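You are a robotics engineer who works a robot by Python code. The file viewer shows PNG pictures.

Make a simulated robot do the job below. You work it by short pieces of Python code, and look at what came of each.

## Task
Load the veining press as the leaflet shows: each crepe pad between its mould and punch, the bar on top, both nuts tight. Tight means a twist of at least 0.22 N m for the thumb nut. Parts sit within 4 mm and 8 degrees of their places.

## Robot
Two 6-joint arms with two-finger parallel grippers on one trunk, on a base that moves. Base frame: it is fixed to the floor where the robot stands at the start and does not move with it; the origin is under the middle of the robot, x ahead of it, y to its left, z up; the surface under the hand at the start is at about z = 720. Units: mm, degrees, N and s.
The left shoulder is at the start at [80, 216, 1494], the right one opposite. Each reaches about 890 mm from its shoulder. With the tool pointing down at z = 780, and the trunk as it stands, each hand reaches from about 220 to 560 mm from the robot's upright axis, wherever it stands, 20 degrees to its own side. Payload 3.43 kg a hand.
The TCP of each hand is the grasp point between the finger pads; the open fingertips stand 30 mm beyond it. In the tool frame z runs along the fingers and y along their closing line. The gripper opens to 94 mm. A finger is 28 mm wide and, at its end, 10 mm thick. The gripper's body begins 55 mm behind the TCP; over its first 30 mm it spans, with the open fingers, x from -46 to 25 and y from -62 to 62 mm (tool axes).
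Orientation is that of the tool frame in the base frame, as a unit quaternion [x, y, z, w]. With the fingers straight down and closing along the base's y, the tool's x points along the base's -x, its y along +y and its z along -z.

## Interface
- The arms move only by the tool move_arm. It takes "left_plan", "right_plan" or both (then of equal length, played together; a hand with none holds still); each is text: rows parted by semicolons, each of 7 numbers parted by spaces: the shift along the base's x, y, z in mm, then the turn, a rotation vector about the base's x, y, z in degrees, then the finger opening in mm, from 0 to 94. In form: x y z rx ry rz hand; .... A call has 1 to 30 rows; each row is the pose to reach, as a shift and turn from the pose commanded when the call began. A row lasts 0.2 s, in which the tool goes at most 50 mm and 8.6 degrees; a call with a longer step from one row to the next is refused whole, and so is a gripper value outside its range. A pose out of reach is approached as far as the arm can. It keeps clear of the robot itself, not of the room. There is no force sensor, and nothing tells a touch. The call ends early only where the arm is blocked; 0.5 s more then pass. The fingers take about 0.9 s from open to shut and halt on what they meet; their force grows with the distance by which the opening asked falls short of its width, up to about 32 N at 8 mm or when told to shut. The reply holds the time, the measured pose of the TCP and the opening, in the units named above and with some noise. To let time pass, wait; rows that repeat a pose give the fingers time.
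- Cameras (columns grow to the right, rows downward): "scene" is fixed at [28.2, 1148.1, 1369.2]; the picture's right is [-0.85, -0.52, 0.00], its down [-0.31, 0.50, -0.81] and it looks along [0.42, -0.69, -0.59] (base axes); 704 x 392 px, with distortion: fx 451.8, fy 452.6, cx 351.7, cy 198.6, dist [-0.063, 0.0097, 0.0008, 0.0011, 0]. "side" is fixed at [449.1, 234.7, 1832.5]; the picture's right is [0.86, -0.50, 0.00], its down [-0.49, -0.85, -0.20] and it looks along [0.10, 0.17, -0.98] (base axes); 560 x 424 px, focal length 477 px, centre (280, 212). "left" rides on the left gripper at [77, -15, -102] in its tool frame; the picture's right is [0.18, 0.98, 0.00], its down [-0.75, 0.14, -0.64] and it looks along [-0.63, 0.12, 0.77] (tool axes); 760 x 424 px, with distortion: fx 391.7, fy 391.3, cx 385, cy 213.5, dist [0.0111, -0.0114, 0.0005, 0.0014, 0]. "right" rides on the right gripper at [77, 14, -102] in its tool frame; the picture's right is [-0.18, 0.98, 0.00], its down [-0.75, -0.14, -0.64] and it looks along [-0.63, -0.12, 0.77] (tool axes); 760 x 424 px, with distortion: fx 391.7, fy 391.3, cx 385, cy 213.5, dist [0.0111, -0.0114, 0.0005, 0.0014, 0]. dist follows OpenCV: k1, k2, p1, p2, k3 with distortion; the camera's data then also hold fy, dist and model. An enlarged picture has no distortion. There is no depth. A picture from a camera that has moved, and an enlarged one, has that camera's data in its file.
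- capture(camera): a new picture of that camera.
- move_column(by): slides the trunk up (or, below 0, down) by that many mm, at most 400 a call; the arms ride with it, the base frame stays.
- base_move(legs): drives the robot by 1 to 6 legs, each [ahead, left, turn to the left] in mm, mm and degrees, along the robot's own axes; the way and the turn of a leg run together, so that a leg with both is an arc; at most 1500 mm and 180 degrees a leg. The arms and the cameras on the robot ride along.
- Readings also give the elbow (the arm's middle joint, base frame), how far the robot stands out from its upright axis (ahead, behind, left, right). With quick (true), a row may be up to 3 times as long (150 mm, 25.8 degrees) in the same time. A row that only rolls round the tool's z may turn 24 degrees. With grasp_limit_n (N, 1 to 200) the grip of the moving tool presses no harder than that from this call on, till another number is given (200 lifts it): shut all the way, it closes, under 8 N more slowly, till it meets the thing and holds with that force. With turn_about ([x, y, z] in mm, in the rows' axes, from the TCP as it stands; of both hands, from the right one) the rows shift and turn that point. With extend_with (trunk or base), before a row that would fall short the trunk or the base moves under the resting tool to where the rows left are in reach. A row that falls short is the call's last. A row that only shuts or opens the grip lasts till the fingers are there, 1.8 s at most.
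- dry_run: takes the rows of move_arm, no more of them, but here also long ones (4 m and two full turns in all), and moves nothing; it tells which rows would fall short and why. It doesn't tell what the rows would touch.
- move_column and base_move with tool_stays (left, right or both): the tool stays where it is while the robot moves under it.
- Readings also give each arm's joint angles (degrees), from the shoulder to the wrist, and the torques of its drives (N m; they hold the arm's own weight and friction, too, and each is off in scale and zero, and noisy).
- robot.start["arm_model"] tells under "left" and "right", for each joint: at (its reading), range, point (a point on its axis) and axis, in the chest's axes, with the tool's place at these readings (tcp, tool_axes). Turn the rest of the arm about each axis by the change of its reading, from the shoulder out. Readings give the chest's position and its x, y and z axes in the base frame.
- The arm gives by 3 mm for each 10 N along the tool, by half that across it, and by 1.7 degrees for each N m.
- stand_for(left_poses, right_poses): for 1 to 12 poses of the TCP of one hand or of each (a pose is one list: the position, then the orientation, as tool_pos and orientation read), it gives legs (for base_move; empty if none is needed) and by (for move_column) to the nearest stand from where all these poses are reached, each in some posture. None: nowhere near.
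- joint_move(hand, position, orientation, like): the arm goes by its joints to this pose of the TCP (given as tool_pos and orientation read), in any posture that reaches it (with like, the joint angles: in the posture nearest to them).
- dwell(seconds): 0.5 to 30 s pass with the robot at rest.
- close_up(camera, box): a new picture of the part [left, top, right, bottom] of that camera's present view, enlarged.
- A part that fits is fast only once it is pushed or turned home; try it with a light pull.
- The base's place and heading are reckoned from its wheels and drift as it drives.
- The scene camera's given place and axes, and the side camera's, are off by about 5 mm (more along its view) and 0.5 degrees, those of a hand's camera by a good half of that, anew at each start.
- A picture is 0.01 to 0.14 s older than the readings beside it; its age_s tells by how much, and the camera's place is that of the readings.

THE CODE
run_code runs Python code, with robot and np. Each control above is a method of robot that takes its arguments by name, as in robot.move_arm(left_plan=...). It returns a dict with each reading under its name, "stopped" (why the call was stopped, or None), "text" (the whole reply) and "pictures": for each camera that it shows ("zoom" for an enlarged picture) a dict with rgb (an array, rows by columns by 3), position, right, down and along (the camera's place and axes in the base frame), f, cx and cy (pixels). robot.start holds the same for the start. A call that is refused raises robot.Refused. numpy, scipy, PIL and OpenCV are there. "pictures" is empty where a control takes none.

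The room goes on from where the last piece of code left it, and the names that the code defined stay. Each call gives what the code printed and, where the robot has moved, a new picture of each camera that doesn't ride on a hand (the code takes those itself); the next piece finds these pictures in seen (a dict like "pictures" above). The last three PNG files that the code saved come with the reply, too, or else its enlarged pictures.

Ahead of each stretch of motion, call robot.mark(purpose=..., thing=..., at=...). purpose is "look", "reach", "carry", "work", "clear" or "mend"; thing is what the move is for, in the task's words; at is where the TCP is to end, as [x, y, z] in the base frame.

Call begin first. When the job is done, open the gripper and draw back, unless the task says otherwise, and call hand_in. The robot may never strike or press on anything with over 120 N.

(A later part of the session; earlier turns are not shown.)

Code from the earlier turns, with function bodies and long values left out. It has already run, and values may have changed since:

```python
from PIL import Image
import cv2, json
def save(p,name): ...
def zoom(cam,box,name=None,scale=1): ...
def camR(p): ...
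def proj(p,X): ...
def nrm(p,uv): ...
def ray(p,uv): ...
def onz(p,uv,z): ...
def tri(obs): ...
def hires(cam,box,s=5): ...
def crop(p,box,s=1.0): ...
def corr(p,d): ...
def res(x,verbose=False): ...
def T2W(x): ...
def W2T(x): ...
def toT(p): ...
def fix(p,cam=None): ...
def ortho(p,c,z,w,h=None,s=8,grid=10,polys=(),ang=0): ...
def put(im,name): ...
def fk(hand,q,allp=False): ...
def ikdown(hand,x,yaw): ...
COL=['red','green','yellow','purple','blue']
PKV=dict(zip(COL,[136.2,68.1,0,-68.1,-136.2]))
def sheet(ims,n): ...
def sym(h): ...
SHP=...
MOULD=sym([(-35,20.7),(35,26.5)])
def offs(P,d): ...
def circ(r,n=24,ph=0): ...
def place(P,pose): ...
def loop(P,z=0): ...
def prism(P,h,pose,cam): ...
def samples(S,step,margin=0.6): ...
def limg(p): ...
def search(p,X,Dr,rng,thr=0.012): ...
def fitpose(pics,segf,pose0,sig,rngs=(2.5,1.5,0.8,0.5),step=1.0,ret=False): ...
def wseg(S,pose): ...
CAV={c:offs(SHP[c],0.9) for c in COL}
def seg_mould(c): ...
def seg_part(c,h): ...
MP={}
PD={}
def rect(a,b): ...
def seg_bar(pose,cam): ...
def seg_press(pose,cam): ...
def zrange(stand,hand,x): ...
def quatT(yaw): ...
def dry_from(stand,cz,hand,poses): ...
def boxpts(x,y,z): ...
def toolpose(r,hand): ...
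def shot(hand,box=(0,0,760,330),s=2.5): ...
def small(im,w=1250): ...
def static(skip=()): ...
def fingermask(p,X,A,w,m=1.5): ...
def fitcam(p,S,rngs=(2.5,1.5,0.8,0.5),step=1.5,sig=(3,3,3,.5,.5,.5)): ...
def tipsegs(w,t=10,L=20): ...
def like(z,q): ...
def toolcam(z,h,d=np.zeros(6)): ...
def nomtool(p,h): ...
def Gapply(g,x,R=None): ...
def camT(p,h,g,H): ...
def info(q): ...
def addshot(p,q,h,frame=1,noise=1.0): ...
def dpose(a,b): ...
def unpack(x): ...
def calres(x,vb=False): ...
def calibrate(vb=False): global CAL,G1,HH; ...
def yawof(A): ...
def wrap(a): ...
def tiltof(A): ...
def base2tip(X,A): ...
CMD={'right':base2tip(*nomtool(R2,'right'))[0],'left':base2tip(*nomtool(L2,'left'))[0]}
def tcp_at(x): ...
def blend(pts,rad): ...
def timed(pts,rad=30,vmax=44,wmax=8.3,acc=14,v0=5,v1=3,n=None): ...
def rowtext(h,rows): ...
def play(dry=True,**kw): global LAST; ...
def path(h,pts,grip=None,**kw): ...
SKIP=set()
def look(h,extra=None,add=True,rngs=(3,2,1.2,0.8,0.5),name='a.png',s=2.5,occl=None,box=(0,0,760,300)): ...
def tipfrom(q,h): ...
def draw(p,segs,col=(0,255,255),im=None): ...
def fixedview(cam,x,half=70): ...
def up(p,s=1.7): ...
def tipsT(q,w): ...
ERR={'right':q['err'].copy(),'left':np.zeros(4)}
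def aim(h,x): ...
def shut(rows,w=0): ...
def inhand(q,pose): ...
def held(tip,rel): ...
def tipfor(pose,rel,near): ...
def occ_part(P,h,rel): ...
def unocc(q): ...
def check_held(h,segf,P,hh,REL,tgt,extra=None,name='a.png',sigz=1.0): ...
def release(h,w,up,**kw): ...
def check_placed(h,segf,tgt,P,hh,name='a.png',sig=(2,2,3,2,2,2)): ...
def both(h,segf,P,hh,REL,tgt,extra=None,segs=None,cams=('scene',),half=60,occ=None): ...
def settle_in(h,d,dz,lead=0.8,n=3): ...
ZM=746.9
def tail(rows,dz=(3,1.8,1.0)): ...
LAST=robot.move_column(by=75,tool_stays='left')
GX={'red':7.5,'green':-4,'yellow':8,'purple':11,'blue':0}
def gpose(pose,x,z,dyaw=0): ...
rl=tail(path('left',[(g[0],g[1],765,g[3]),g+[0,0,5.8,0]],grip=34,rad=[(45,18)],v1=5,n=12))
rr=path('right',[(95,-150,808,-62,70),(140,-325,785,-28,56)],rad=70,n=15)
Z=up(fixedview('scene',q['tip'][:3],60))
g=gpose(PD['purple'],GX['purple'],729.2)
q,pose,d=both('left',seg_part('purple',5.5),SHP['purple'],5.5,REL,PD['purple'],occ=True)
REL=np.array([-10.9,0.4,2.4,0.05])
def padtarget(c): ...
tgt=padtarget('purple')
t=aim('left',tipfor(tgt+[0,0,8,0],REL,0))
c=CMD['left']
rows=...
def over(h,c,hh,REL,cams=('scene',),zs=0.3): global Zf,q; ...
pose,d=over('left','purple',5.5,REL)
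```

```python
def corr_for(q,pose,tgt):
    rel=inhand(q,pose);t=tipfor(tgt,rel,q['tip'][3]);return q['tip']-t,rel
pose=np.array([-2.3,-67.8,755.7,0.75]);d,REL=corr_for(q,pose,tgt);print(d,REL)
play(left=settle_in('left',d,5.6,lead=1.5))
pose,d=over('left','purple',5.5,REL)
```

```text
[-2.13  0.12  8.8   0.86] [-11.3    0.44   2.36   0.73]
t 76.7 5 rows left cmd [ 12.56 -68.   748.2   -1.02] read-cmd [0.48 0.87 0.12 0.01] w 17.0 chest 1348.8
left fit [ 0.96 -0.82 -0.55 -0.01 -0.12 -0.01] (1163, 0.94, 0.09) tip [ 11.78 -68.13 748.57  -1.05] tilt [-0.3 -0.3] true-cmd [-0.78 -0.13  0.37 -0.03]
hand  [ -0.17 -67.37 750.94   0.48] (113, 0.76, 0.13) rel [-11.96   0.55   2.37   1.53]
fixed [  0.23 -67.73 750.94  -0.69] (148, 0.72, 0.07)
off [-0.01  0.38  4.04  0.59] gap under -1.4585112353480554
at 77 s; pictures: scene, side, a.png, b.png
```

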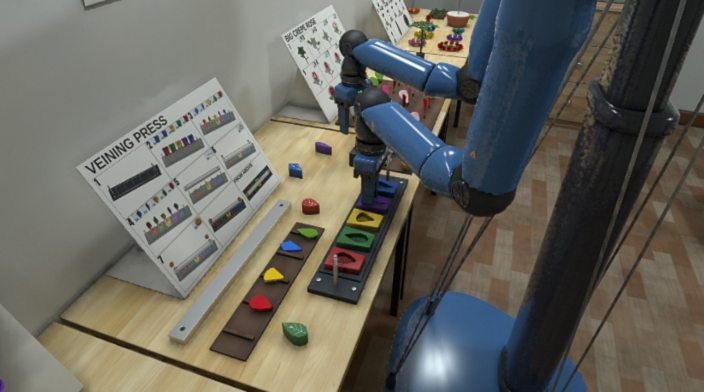

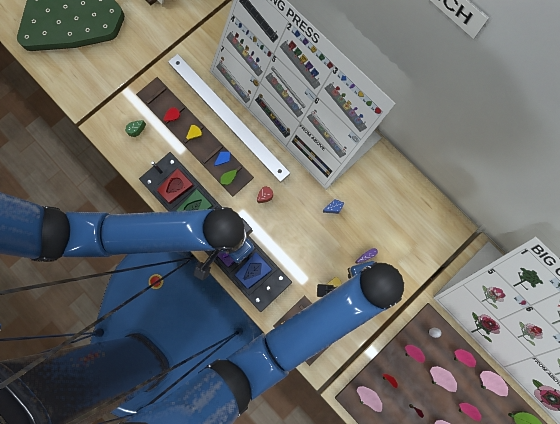

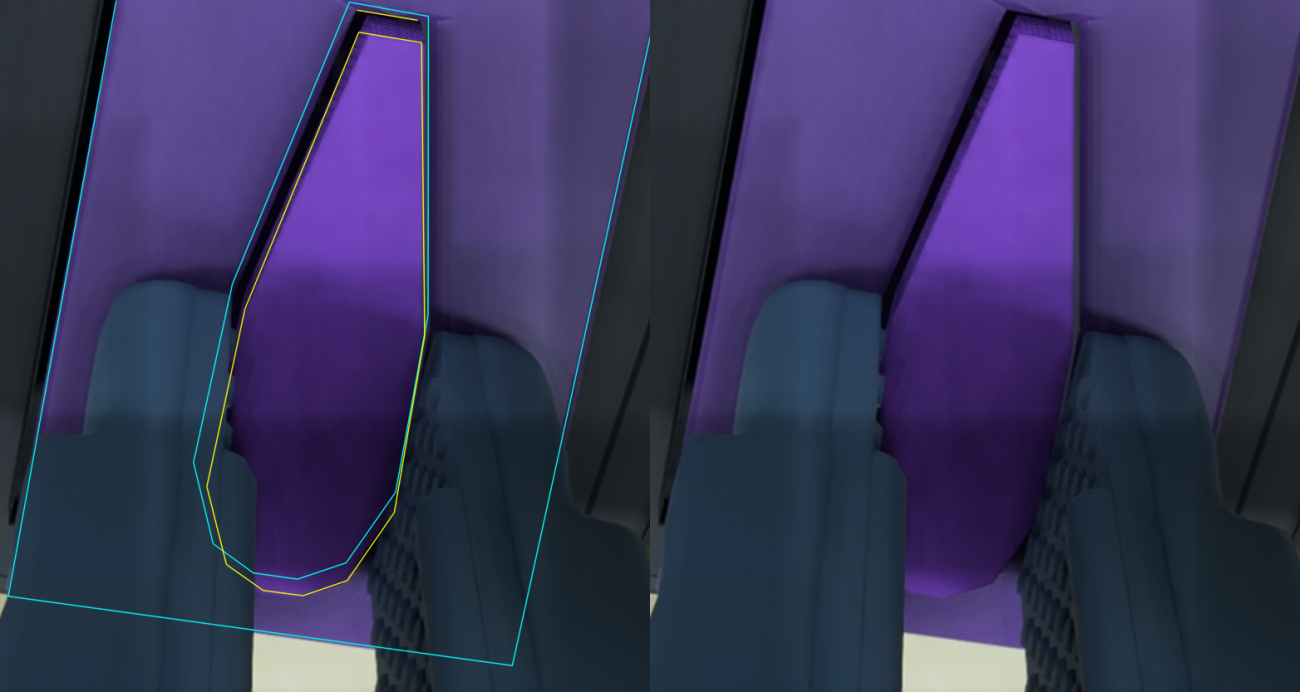

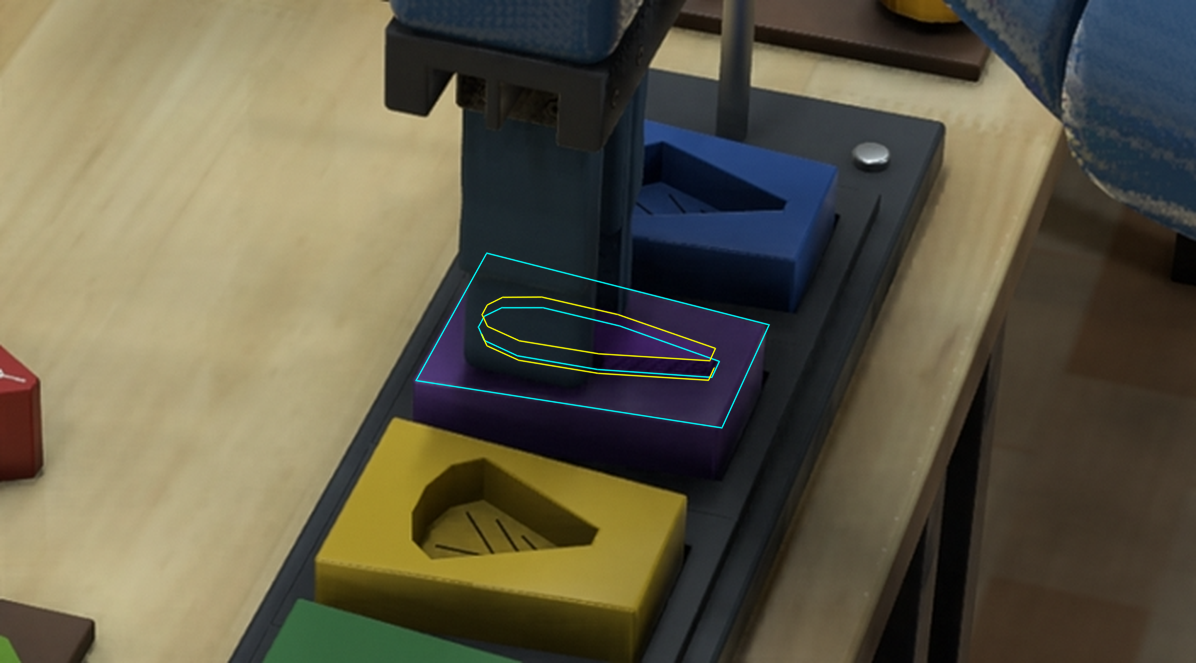

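```python
robot.mark(purpose='clear',thing='purple crepe pad',at=tcp_at(CMD['left']+[0,0,18,0]))
play(left=release('left',30,18))
def seated(h,c,z,hh,name='a.png'):
    global q
    q=look(h,name=None,s=3,box=(100,0,700,280))
    tgt=padtarget(c);Z=fixedview('scene',tgt[:3],55)
    uv=proj(q,tgt[:3])[0];V=crop(q,[uv[0]-230,uv[1]-240,uv[0]+230,uv[1]+230],1.4)
    S=wseg(loop(SHP[c]),np.r_[tgt[:2],z,tgt[3]])
    put(sheet([draw(V,S,(255,255,0)),V['rgb']],2),name)
    put(draw(up(Z),S,(255,255,0)),'b.png')
seated('left','purple',741.3,5.5)
```

```text
t 78.4 4 rows left cmd [ 12.56 -68.   766.2   -1.02] read-cmd [-0.65 -1.32 -0.49 -0.02] w 30.0 chest 1348.8
left fit [ 1.72 -1.03 -0.88 -0.05 -0.08 -0.26] (1251, 0.84, 0.11) tip [ 11.79 -69.43 765.69  -0.98] tilt [-0.32 -0.48] true-cmd [-0.78 -1.42 -0.51  0.04]
at 78 s; pictures: scene, side, a.png, b.png
```

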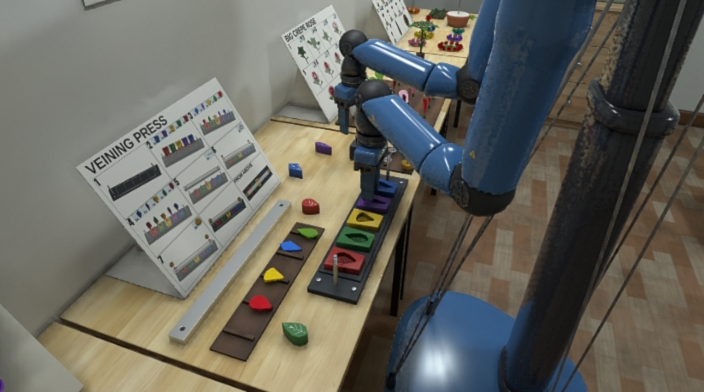

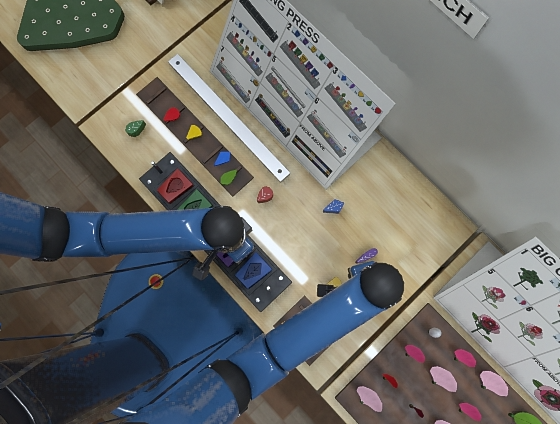

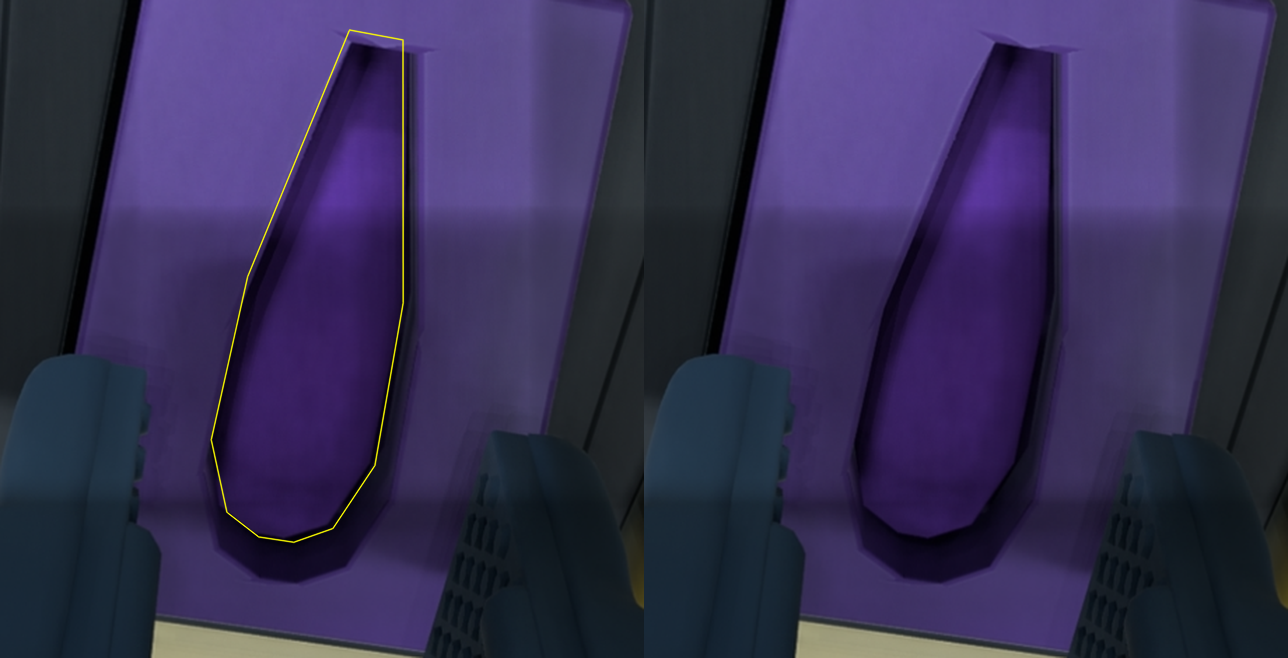

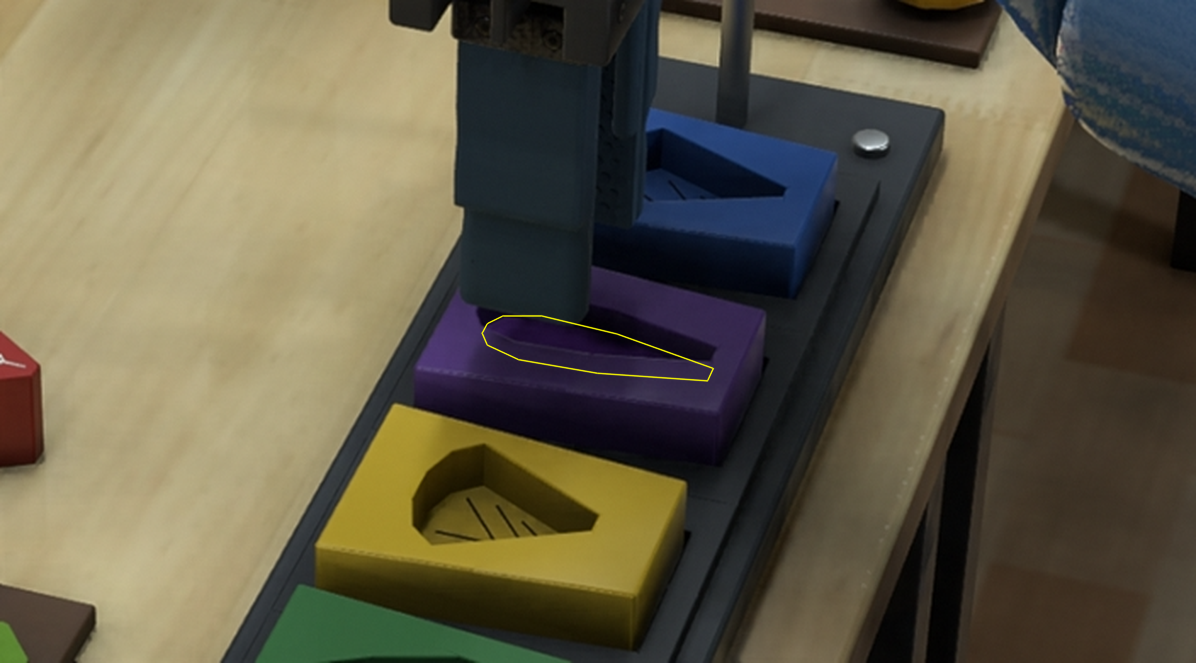

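```python
ERR['left']=np.array([-0.3,-0.2,-1.2,0])
G=gpose(PD['blue'],0,721.3,-90);g=aim('left',G+[0,0,11,0])
rows=tail(path('left',[(g[0],g[1],762,g[3]),g+[0,0,5.8,0]],grip=66,rad=[(50,22)],v1=5))
robot.mark(purpose='reach',thing='blue crepe pad',at=tcp_at(G))
play(left=rows)
q=look('left',s=3)
Z=fixedview('side',[0,-68,745],60);put(ortho(Z,(0,-68),740.5,90,s=7,polys=[place(SHP['purple'],MP['purple'])]),'c.png')
Z=up(fixedview('scene',q['tip'][:3],60))
put(draw(Z,np.r_[tipsT(q,LAST['left_grip_width']),wseg(loop(SHP['blue']),PD['blue'])]),'b.png')
print(q['tip']-G)
```

```text
t 82.3 18 rows left cmd [130.25 116.32 733.5  -91.35] read-cmd [-0.06  1.13 -2.48  0.16] w 66.0 chest 1348.8
left fit [-4.24 -0.1   0.73  0.02  0.45  0.18] (751, 0.9, 0.12) tip [129.6  116.32 732.42 -91.04] tilt [ 0.09 -0.63] true-cmd [-0.65 -0.   -1.08  0.31]
[-0.35  0.2  11.12  0.31]
at 82 s; pictures: scene, side, a.png, c.png, b.png
```

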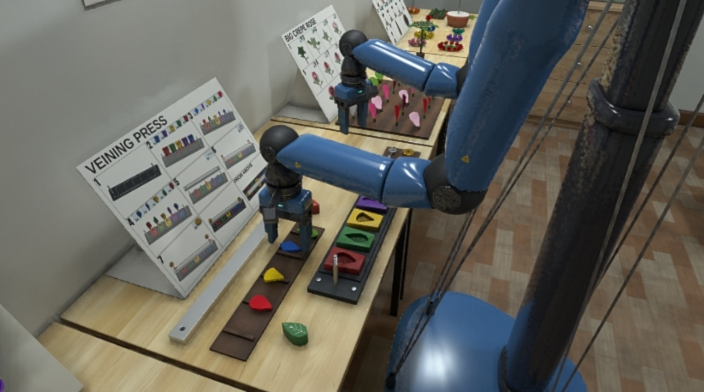

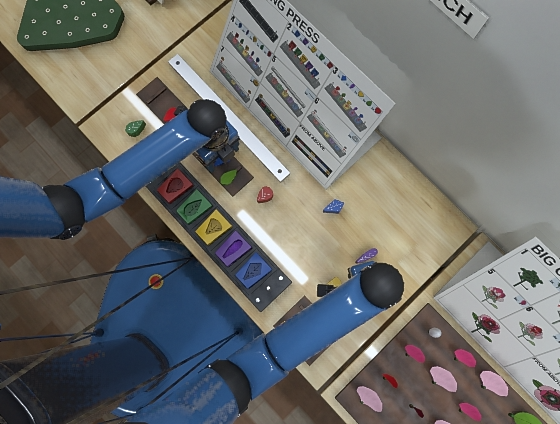

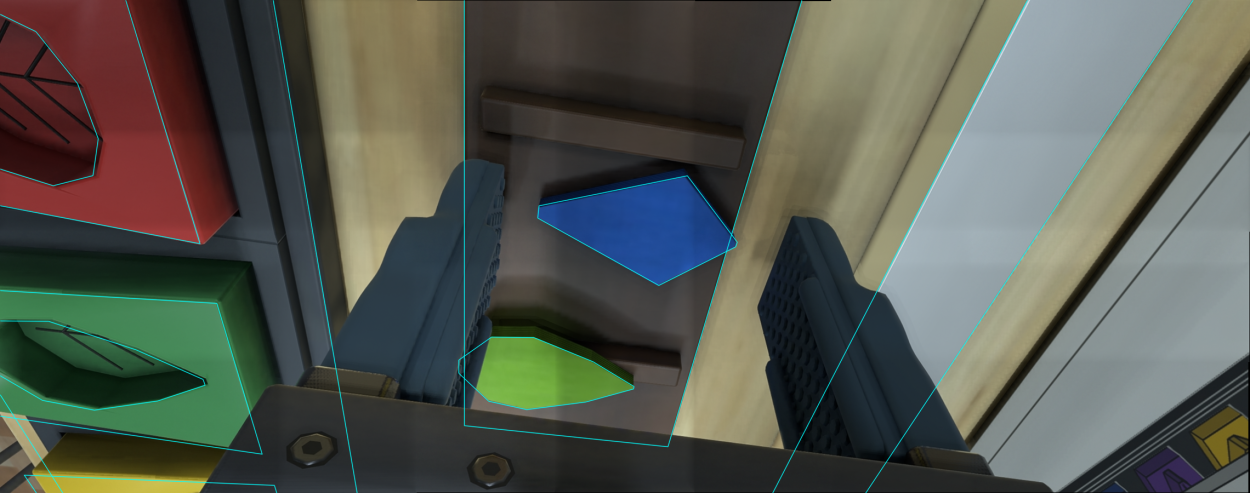

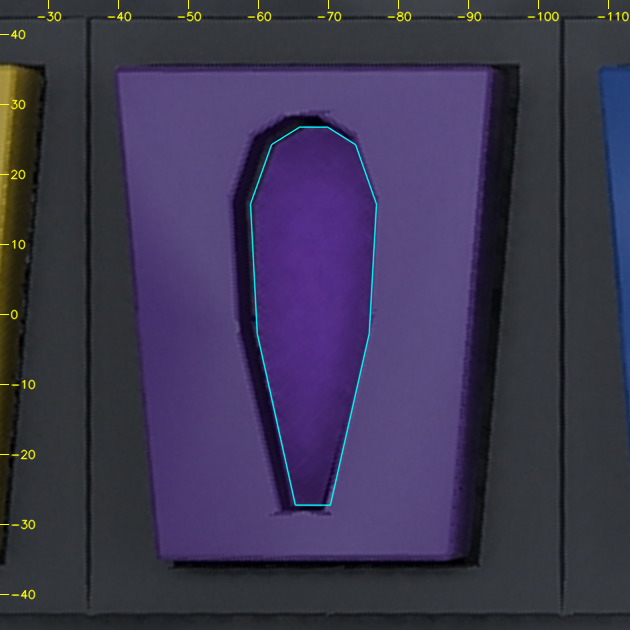

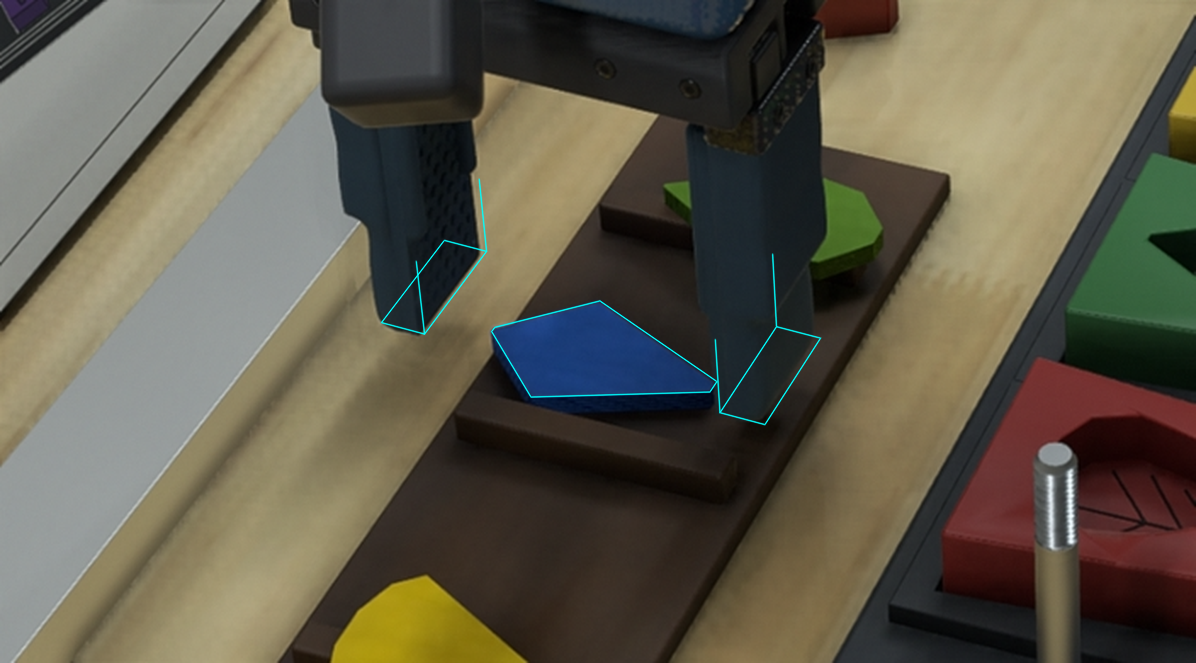

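```python
d=q['tip']-G;d[0]+=0.5;d[2]+=0.4
play(left=shut(path('left',[CMD['left']-d],acc=6,v0=3,v1=1.5)),grasp_limit_n=10)
SKIP.add('dblue')
REL=np.array([0,0,3.0,90.])
q,pose,d=both('left',seg_part('blue',5.2),SHP['blue'],5.5,REL,PD['blue'],occ=True)
```

```text
t 84.7 4 rows left cmd [130.11 116.13 721.98 -91.66] read-cmd [ 0.17 -0.84 -1.8   0.  ] w 50.3 chest 1348.8
left fit [-2.24 -0.42 -1.81  0.01  0.5   0.31] (570, 0.92, 0.08) tip [129.95 115.91 720.06 -91.54] tilt [ 0.15 -0.39] true-cmd [-0.16 -0.21 -1.93  0.12]
hand  [130.45 114.86 723.04  -1.43] (155, 0.94, 0.07) rel [ 1.04  0.53  2.99 90.11]
fixed [131.33 114.69 723.04  -1.25] (126, 0.8, 0.05)
joint [130.86 115.41 723.77  -1.24] (256, 0.8, 0.08) rel [ 0.48  0.92  3.72 90.31] off [ 0.9  -0.71 -0.7   0.11]
at 85 s; pictures: scene, side, a.png, b.png
```

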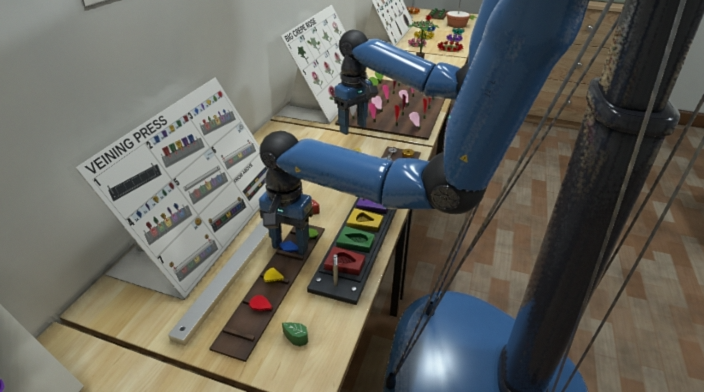

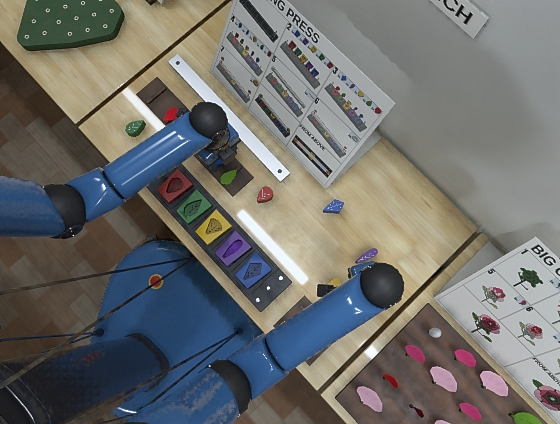

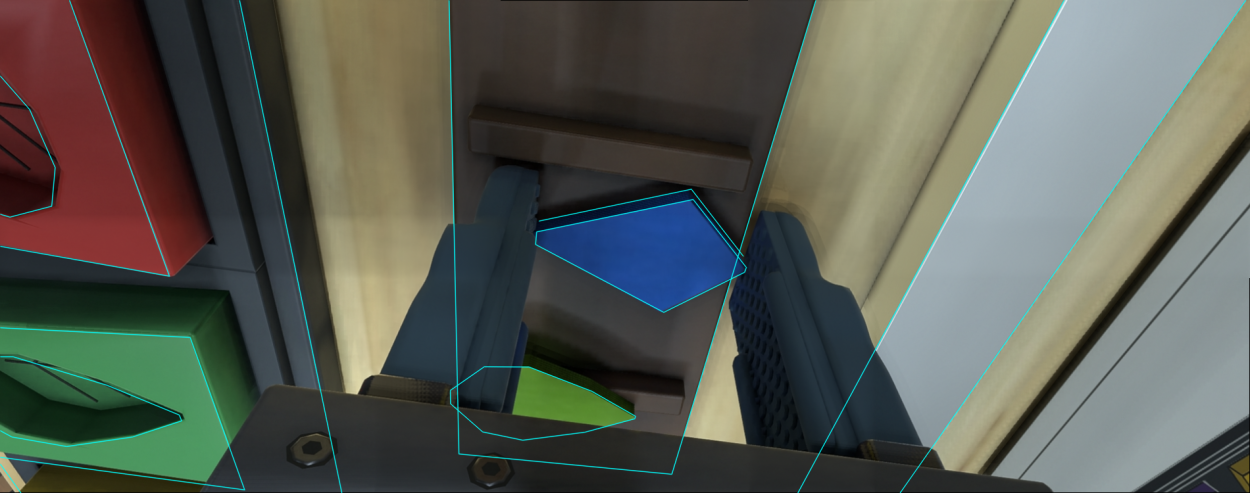

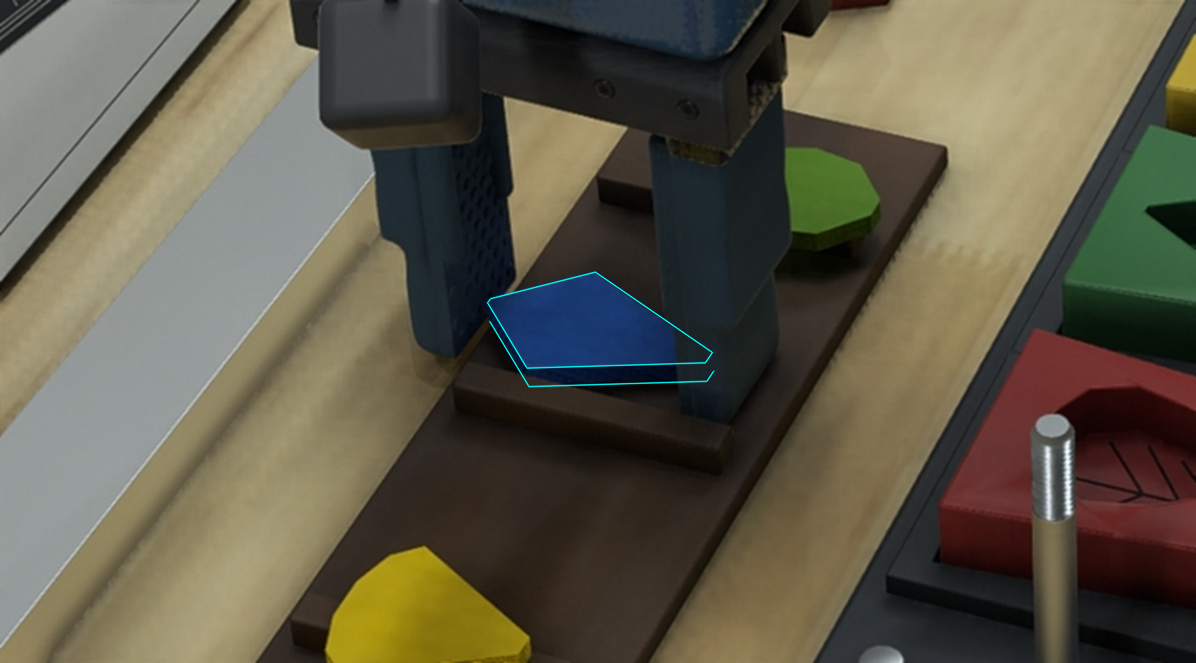

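```python
REL=np.array([0.4,0.7,3.9,90.2])
ERR['left']=np.array([-0.9,-0.3,-0.3,0.1])
tgt=padtarget('blue');t=aim('left',tipfor(tgt+[0,0,8,0],REL,-90));c=CMD['left']
rows=tail(path('left',[(c[0],c[1],764,c[3]),(t[0],t[1],764,t[3]),t+[0,0,5.8,0]],rad=[(30,35),(35,6)],v1=5))
robot.mark(purpose='carry',thing='blue crepe pad',at=tcp_at(t-[0,0,4,0]))
play(left=rows)
pose,d=over('left','blue',5.2,REL)
```

```text
t 88.1 15 rows left cmd [   0.01 -135.58  751.3   -90.4 ] read-cmd [-1.39  0.6  -0.64 -0.1 ] w 50.3 chest 1348.8
left fit [-2.61  0.04 -0.67 -0.04  0.11  0.04] (444, 0.76, 0.09) tip [  -1.73 -135.46  751.55  -90.58] tilt [-0.01 -0.39] true-cmd [-1.74  0.12  0.25 -0.17]
hand  [  -1.7  -136.14  755.43    0.26] (307, 0.9, 0.08) rel [ 0.68  0.03  3.88 90.83]
fixed [  -2.   -134.81  755.42   -0.51] (309, 0.65, 0.15)
off [-1.51  0.14  8.53  0.36] gap under 3.329545595916943
at 88 s; pictures: scene, side, a.png, b.png
```

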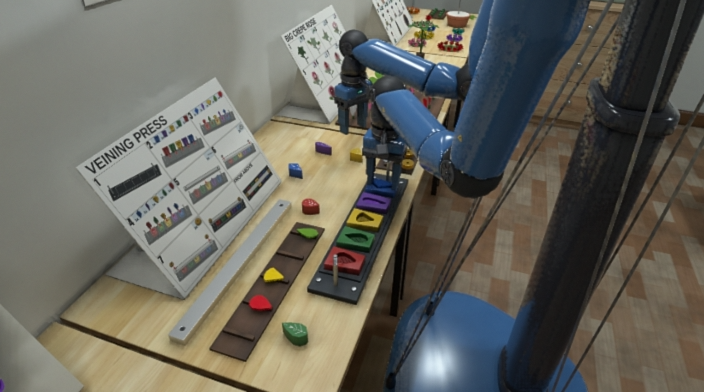

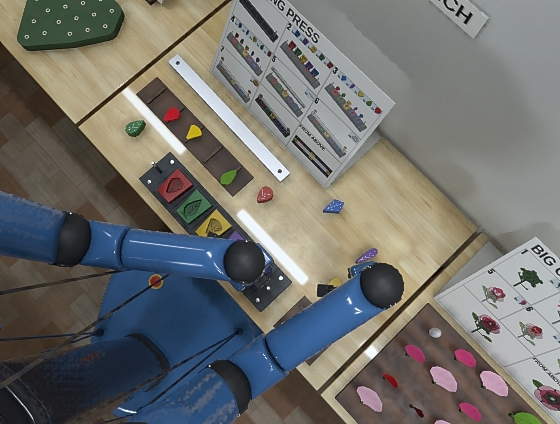

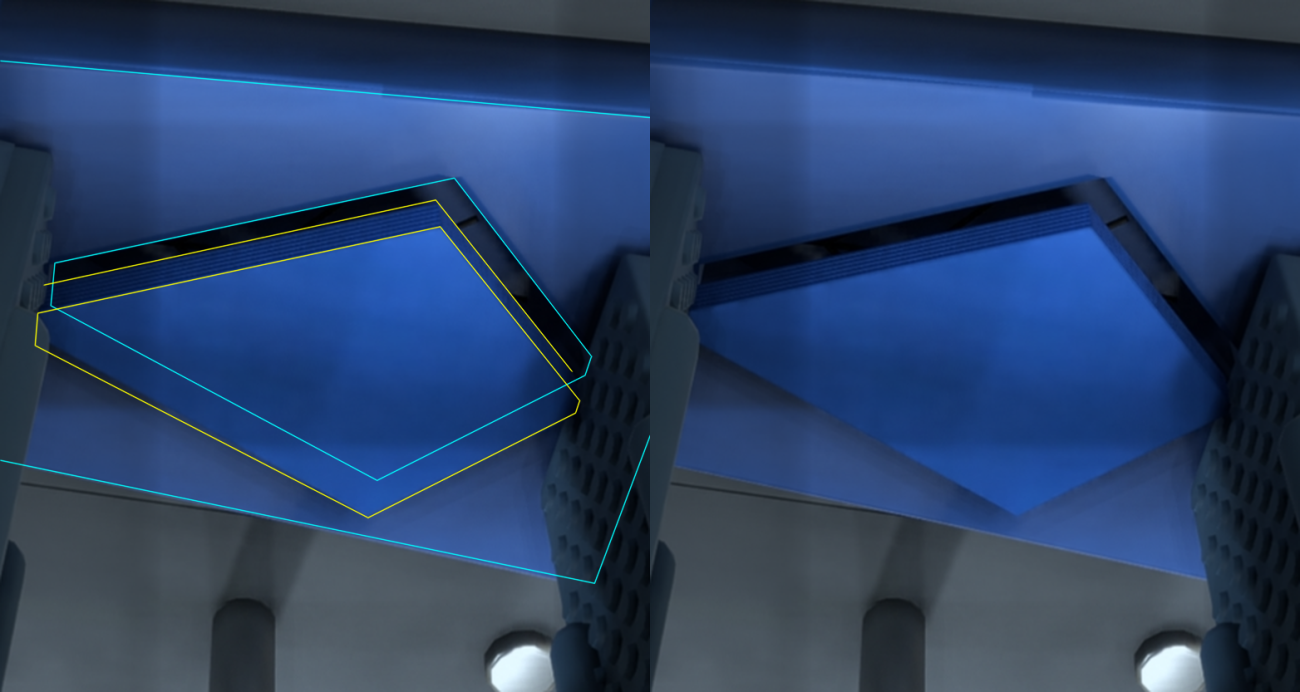

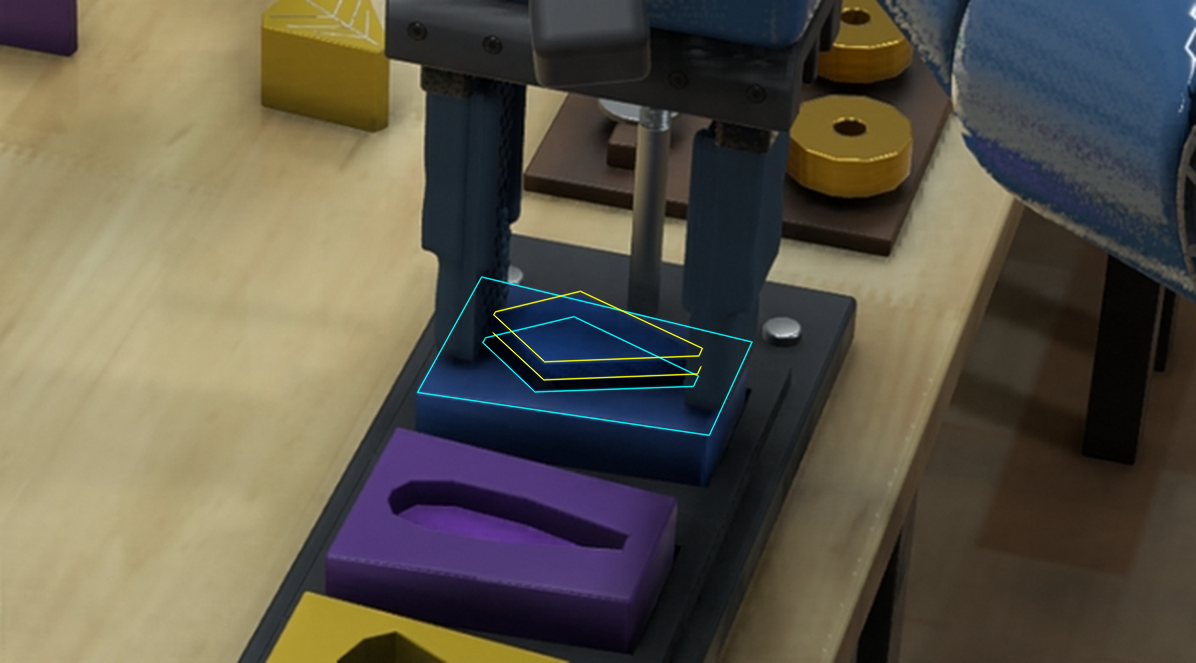

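```python
pose=np.array([-1.75,-136.45,755.0,0.1]);d,_=corr_for(q,pose,tgt);print(d)
play(left=settle_in('left',d,4.3,lead=1.0))
pose,d=over('left','blue',5.2,REL)
```

```text
[-1.56 -0.17  8.1   0.2 ]
t 89.3 5 rows left cmd [   1.57 -135.41  747.    -90.61] read-cmd [-1.84  0.92  2.44  0.09] w 50.3 chest 1348.9
left fit [-1.7   0.01 -0.72  0.16  0.21  0.03] (322, 0.95, 0.05) tip [  -0.6  -135.17  749.55  -90.53] tilt [ 0.31 -0.3 ] true-cmd [-2.18  0.23  2.55  0.08]
hand  [   0.51 -135.42  753.47    0.41] (284, 0.85, 0.09) rel [ 0.24  1.12  3.92 90.93]
fixed [  -1.03 -134.07  753.47   -1.58] (304, 0.68, 0.14)
off [0.7  0.86 6.57 0.51] gap under 1.3691204518188895
at 89 s; pictures: scene, side, a.png, b.png
```

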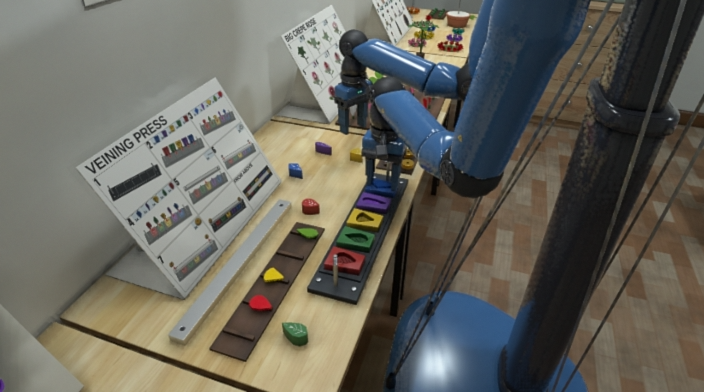

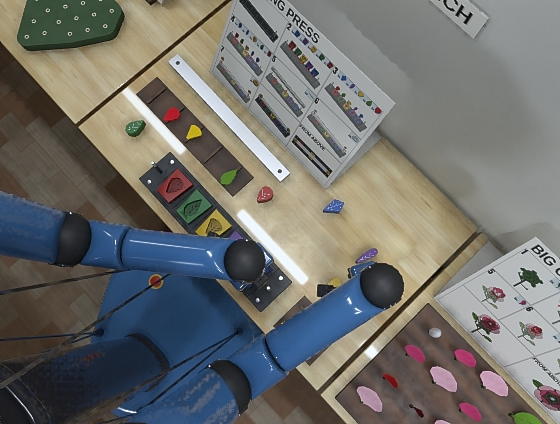

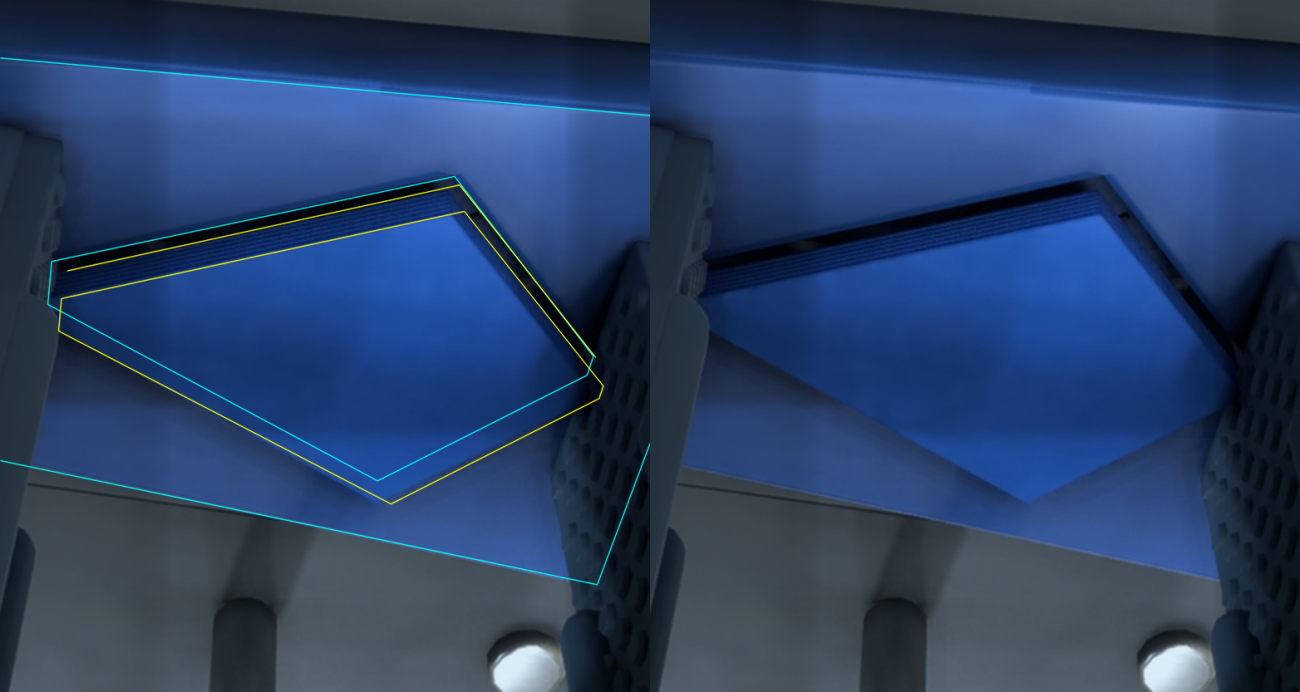

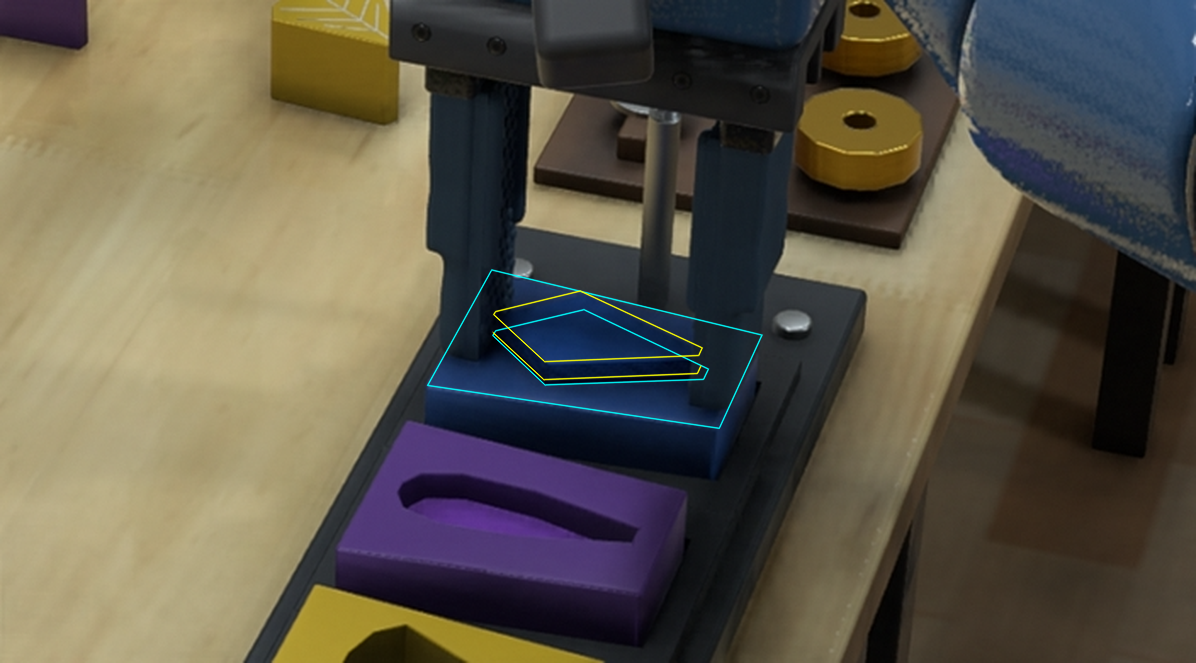

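```python
print(LAST['left_joint torques'])
Z=up(fixedview('scene',[0,-136,750],40),1.8)
Z=crop(Z,[380,200,900,520],2.4)
q2=dict(q);im=draw(Z,tipsT(q,50.3));q2['tip']=q['tip']*[1,1,0,1]+[0,0,ZM,0];im=draw(Z,tipsT(q2,50.3)[[0,1,2,3,6,7,8,9]],(255,0,0),im)
put(im,'a.png')
ims=[]
for x in([-26,-136,748],[26,-136,748]):
    uv=proj(q,x)[0];u0=(uv[0]-q['cx'])/3+385;v0=(uv[1]-q['cy'])/3+213.5
    z=zoom('left',[float(u0-63),float(v0-35),float(u0+63),float(v0+35)]);a=z['rgb'][:,170:590].astype(float)
    a=np.clip((a/255)**0.55*330,0,255).astype(np.uint8);ims.append(cv2.resize(a,None,fx=1.5,fy=1.5,interpolation=cv2.INTER_CUBIC))
put(sheet(ims,2),'b.png')
Z=fixedview('side',[0,-136,750],40);put(up(Z,2)['rgb'],'c.png')
```

```text
[0.49, 7.1, 0.1, 7.52, 0.01, 0.49, -0.04]
at 89 s; pictures: a.png, b.png, c.png
```

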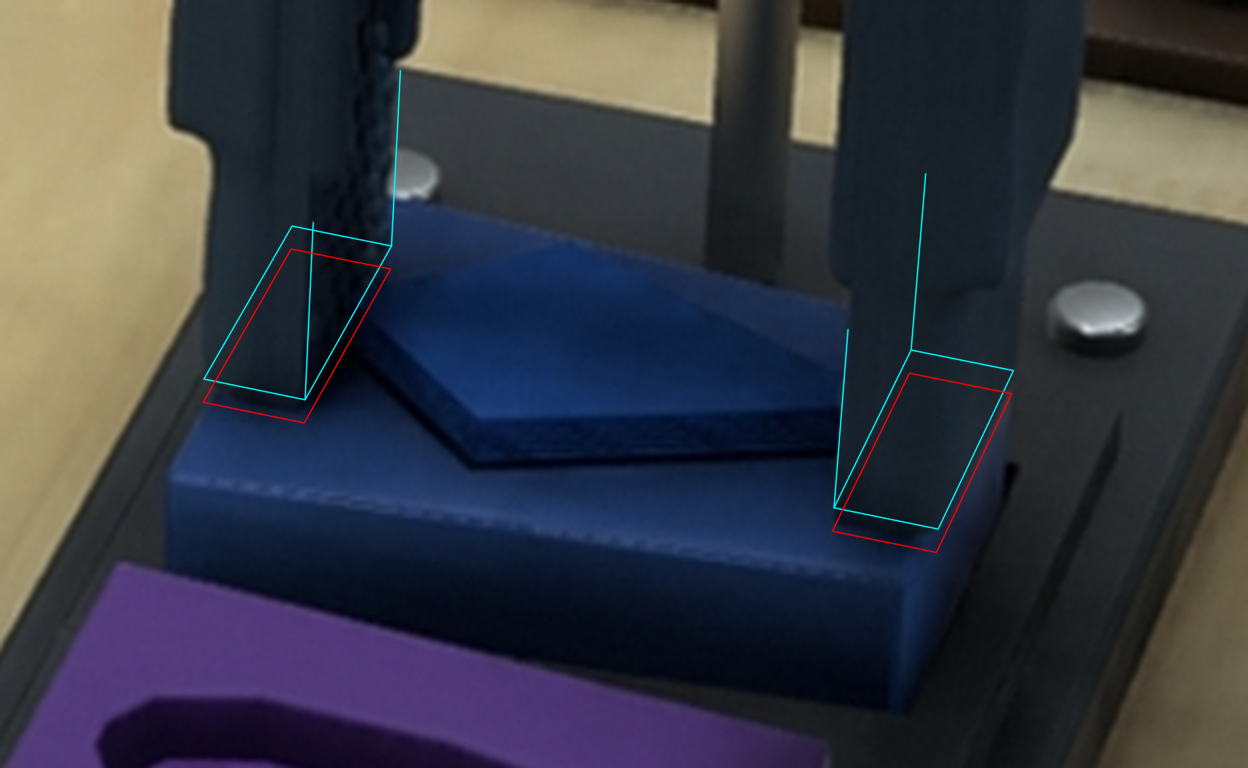

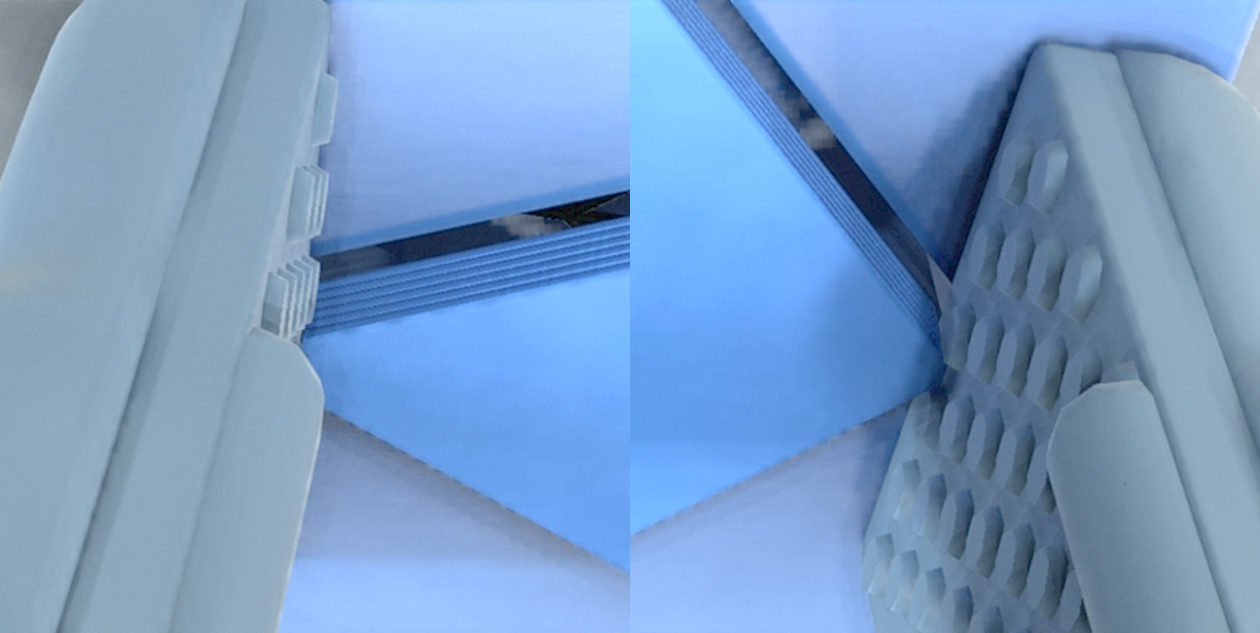

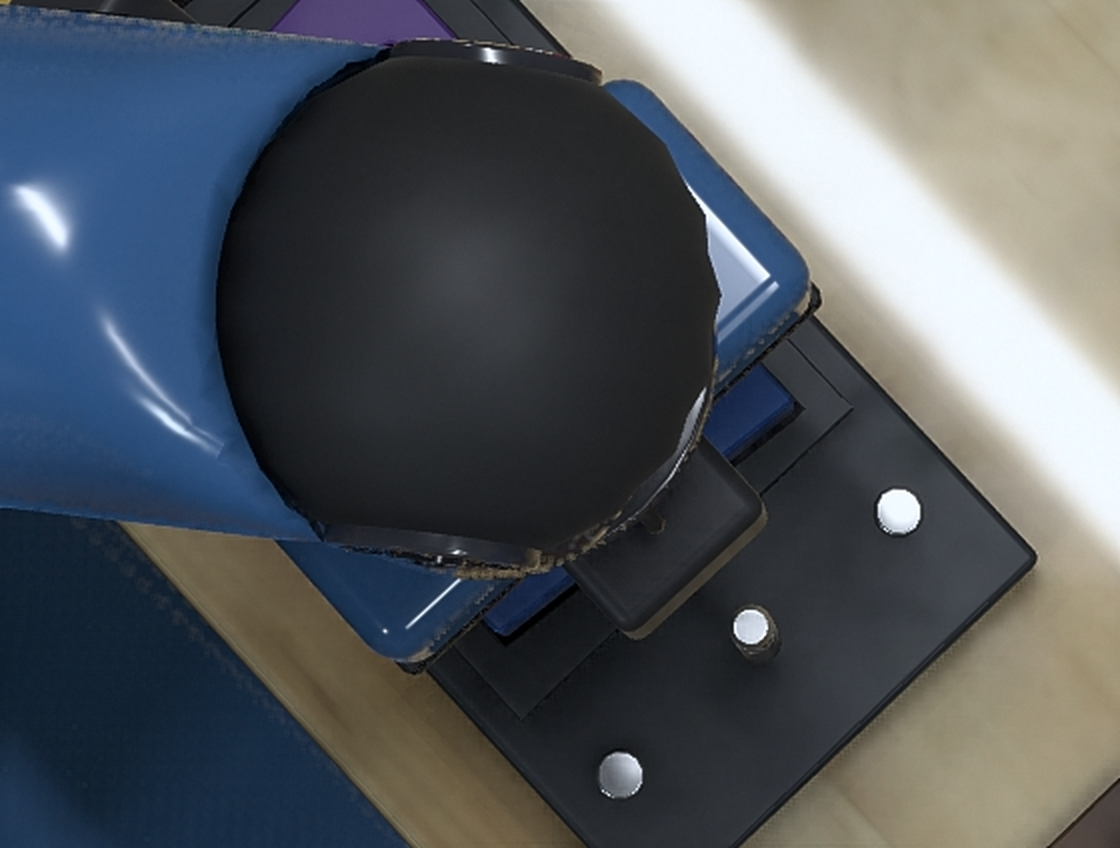

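```python
ZM=747.6
for c in COL:
    MP[c][1]-=(ZM-MP[c][2])*(MP[c][1]+236)/1085;MP[c][2]=ZM
robot.mark(purpose='clear',thing='blue crepe pad',at=tcp_at(CMD['left']+[0,0,20,0]))
c=CMD['left']+[-0.2,0,1.7,0]
rows=np.r_[[np.r_[c,0],np.r_[c,62]],timed([np.r_[c,62],np.r_[c+[0,0,18,0],62]])]
play(left=rows)
seated('left','blue',740.7,4.6)
```

```text
t 90.9 5 rows left cmd [   1.37 -135.41  766.7   -90.61] read-cmd [-2.29 -1.13  1.45  0.07] w 62.3 chest 1348.8
left fit [-1.34  0.92 -2.48  0.16  0.06  0.04] (536, 0.86, 0.05) tip [  -1.11 -136.47  767.99  -90.55] tilt [ 0.18 -0.13] true-cmd [-2.48 -1.07  1.29  0.06]
at 91 s; pictures: scene, side, a.png, b.png
```

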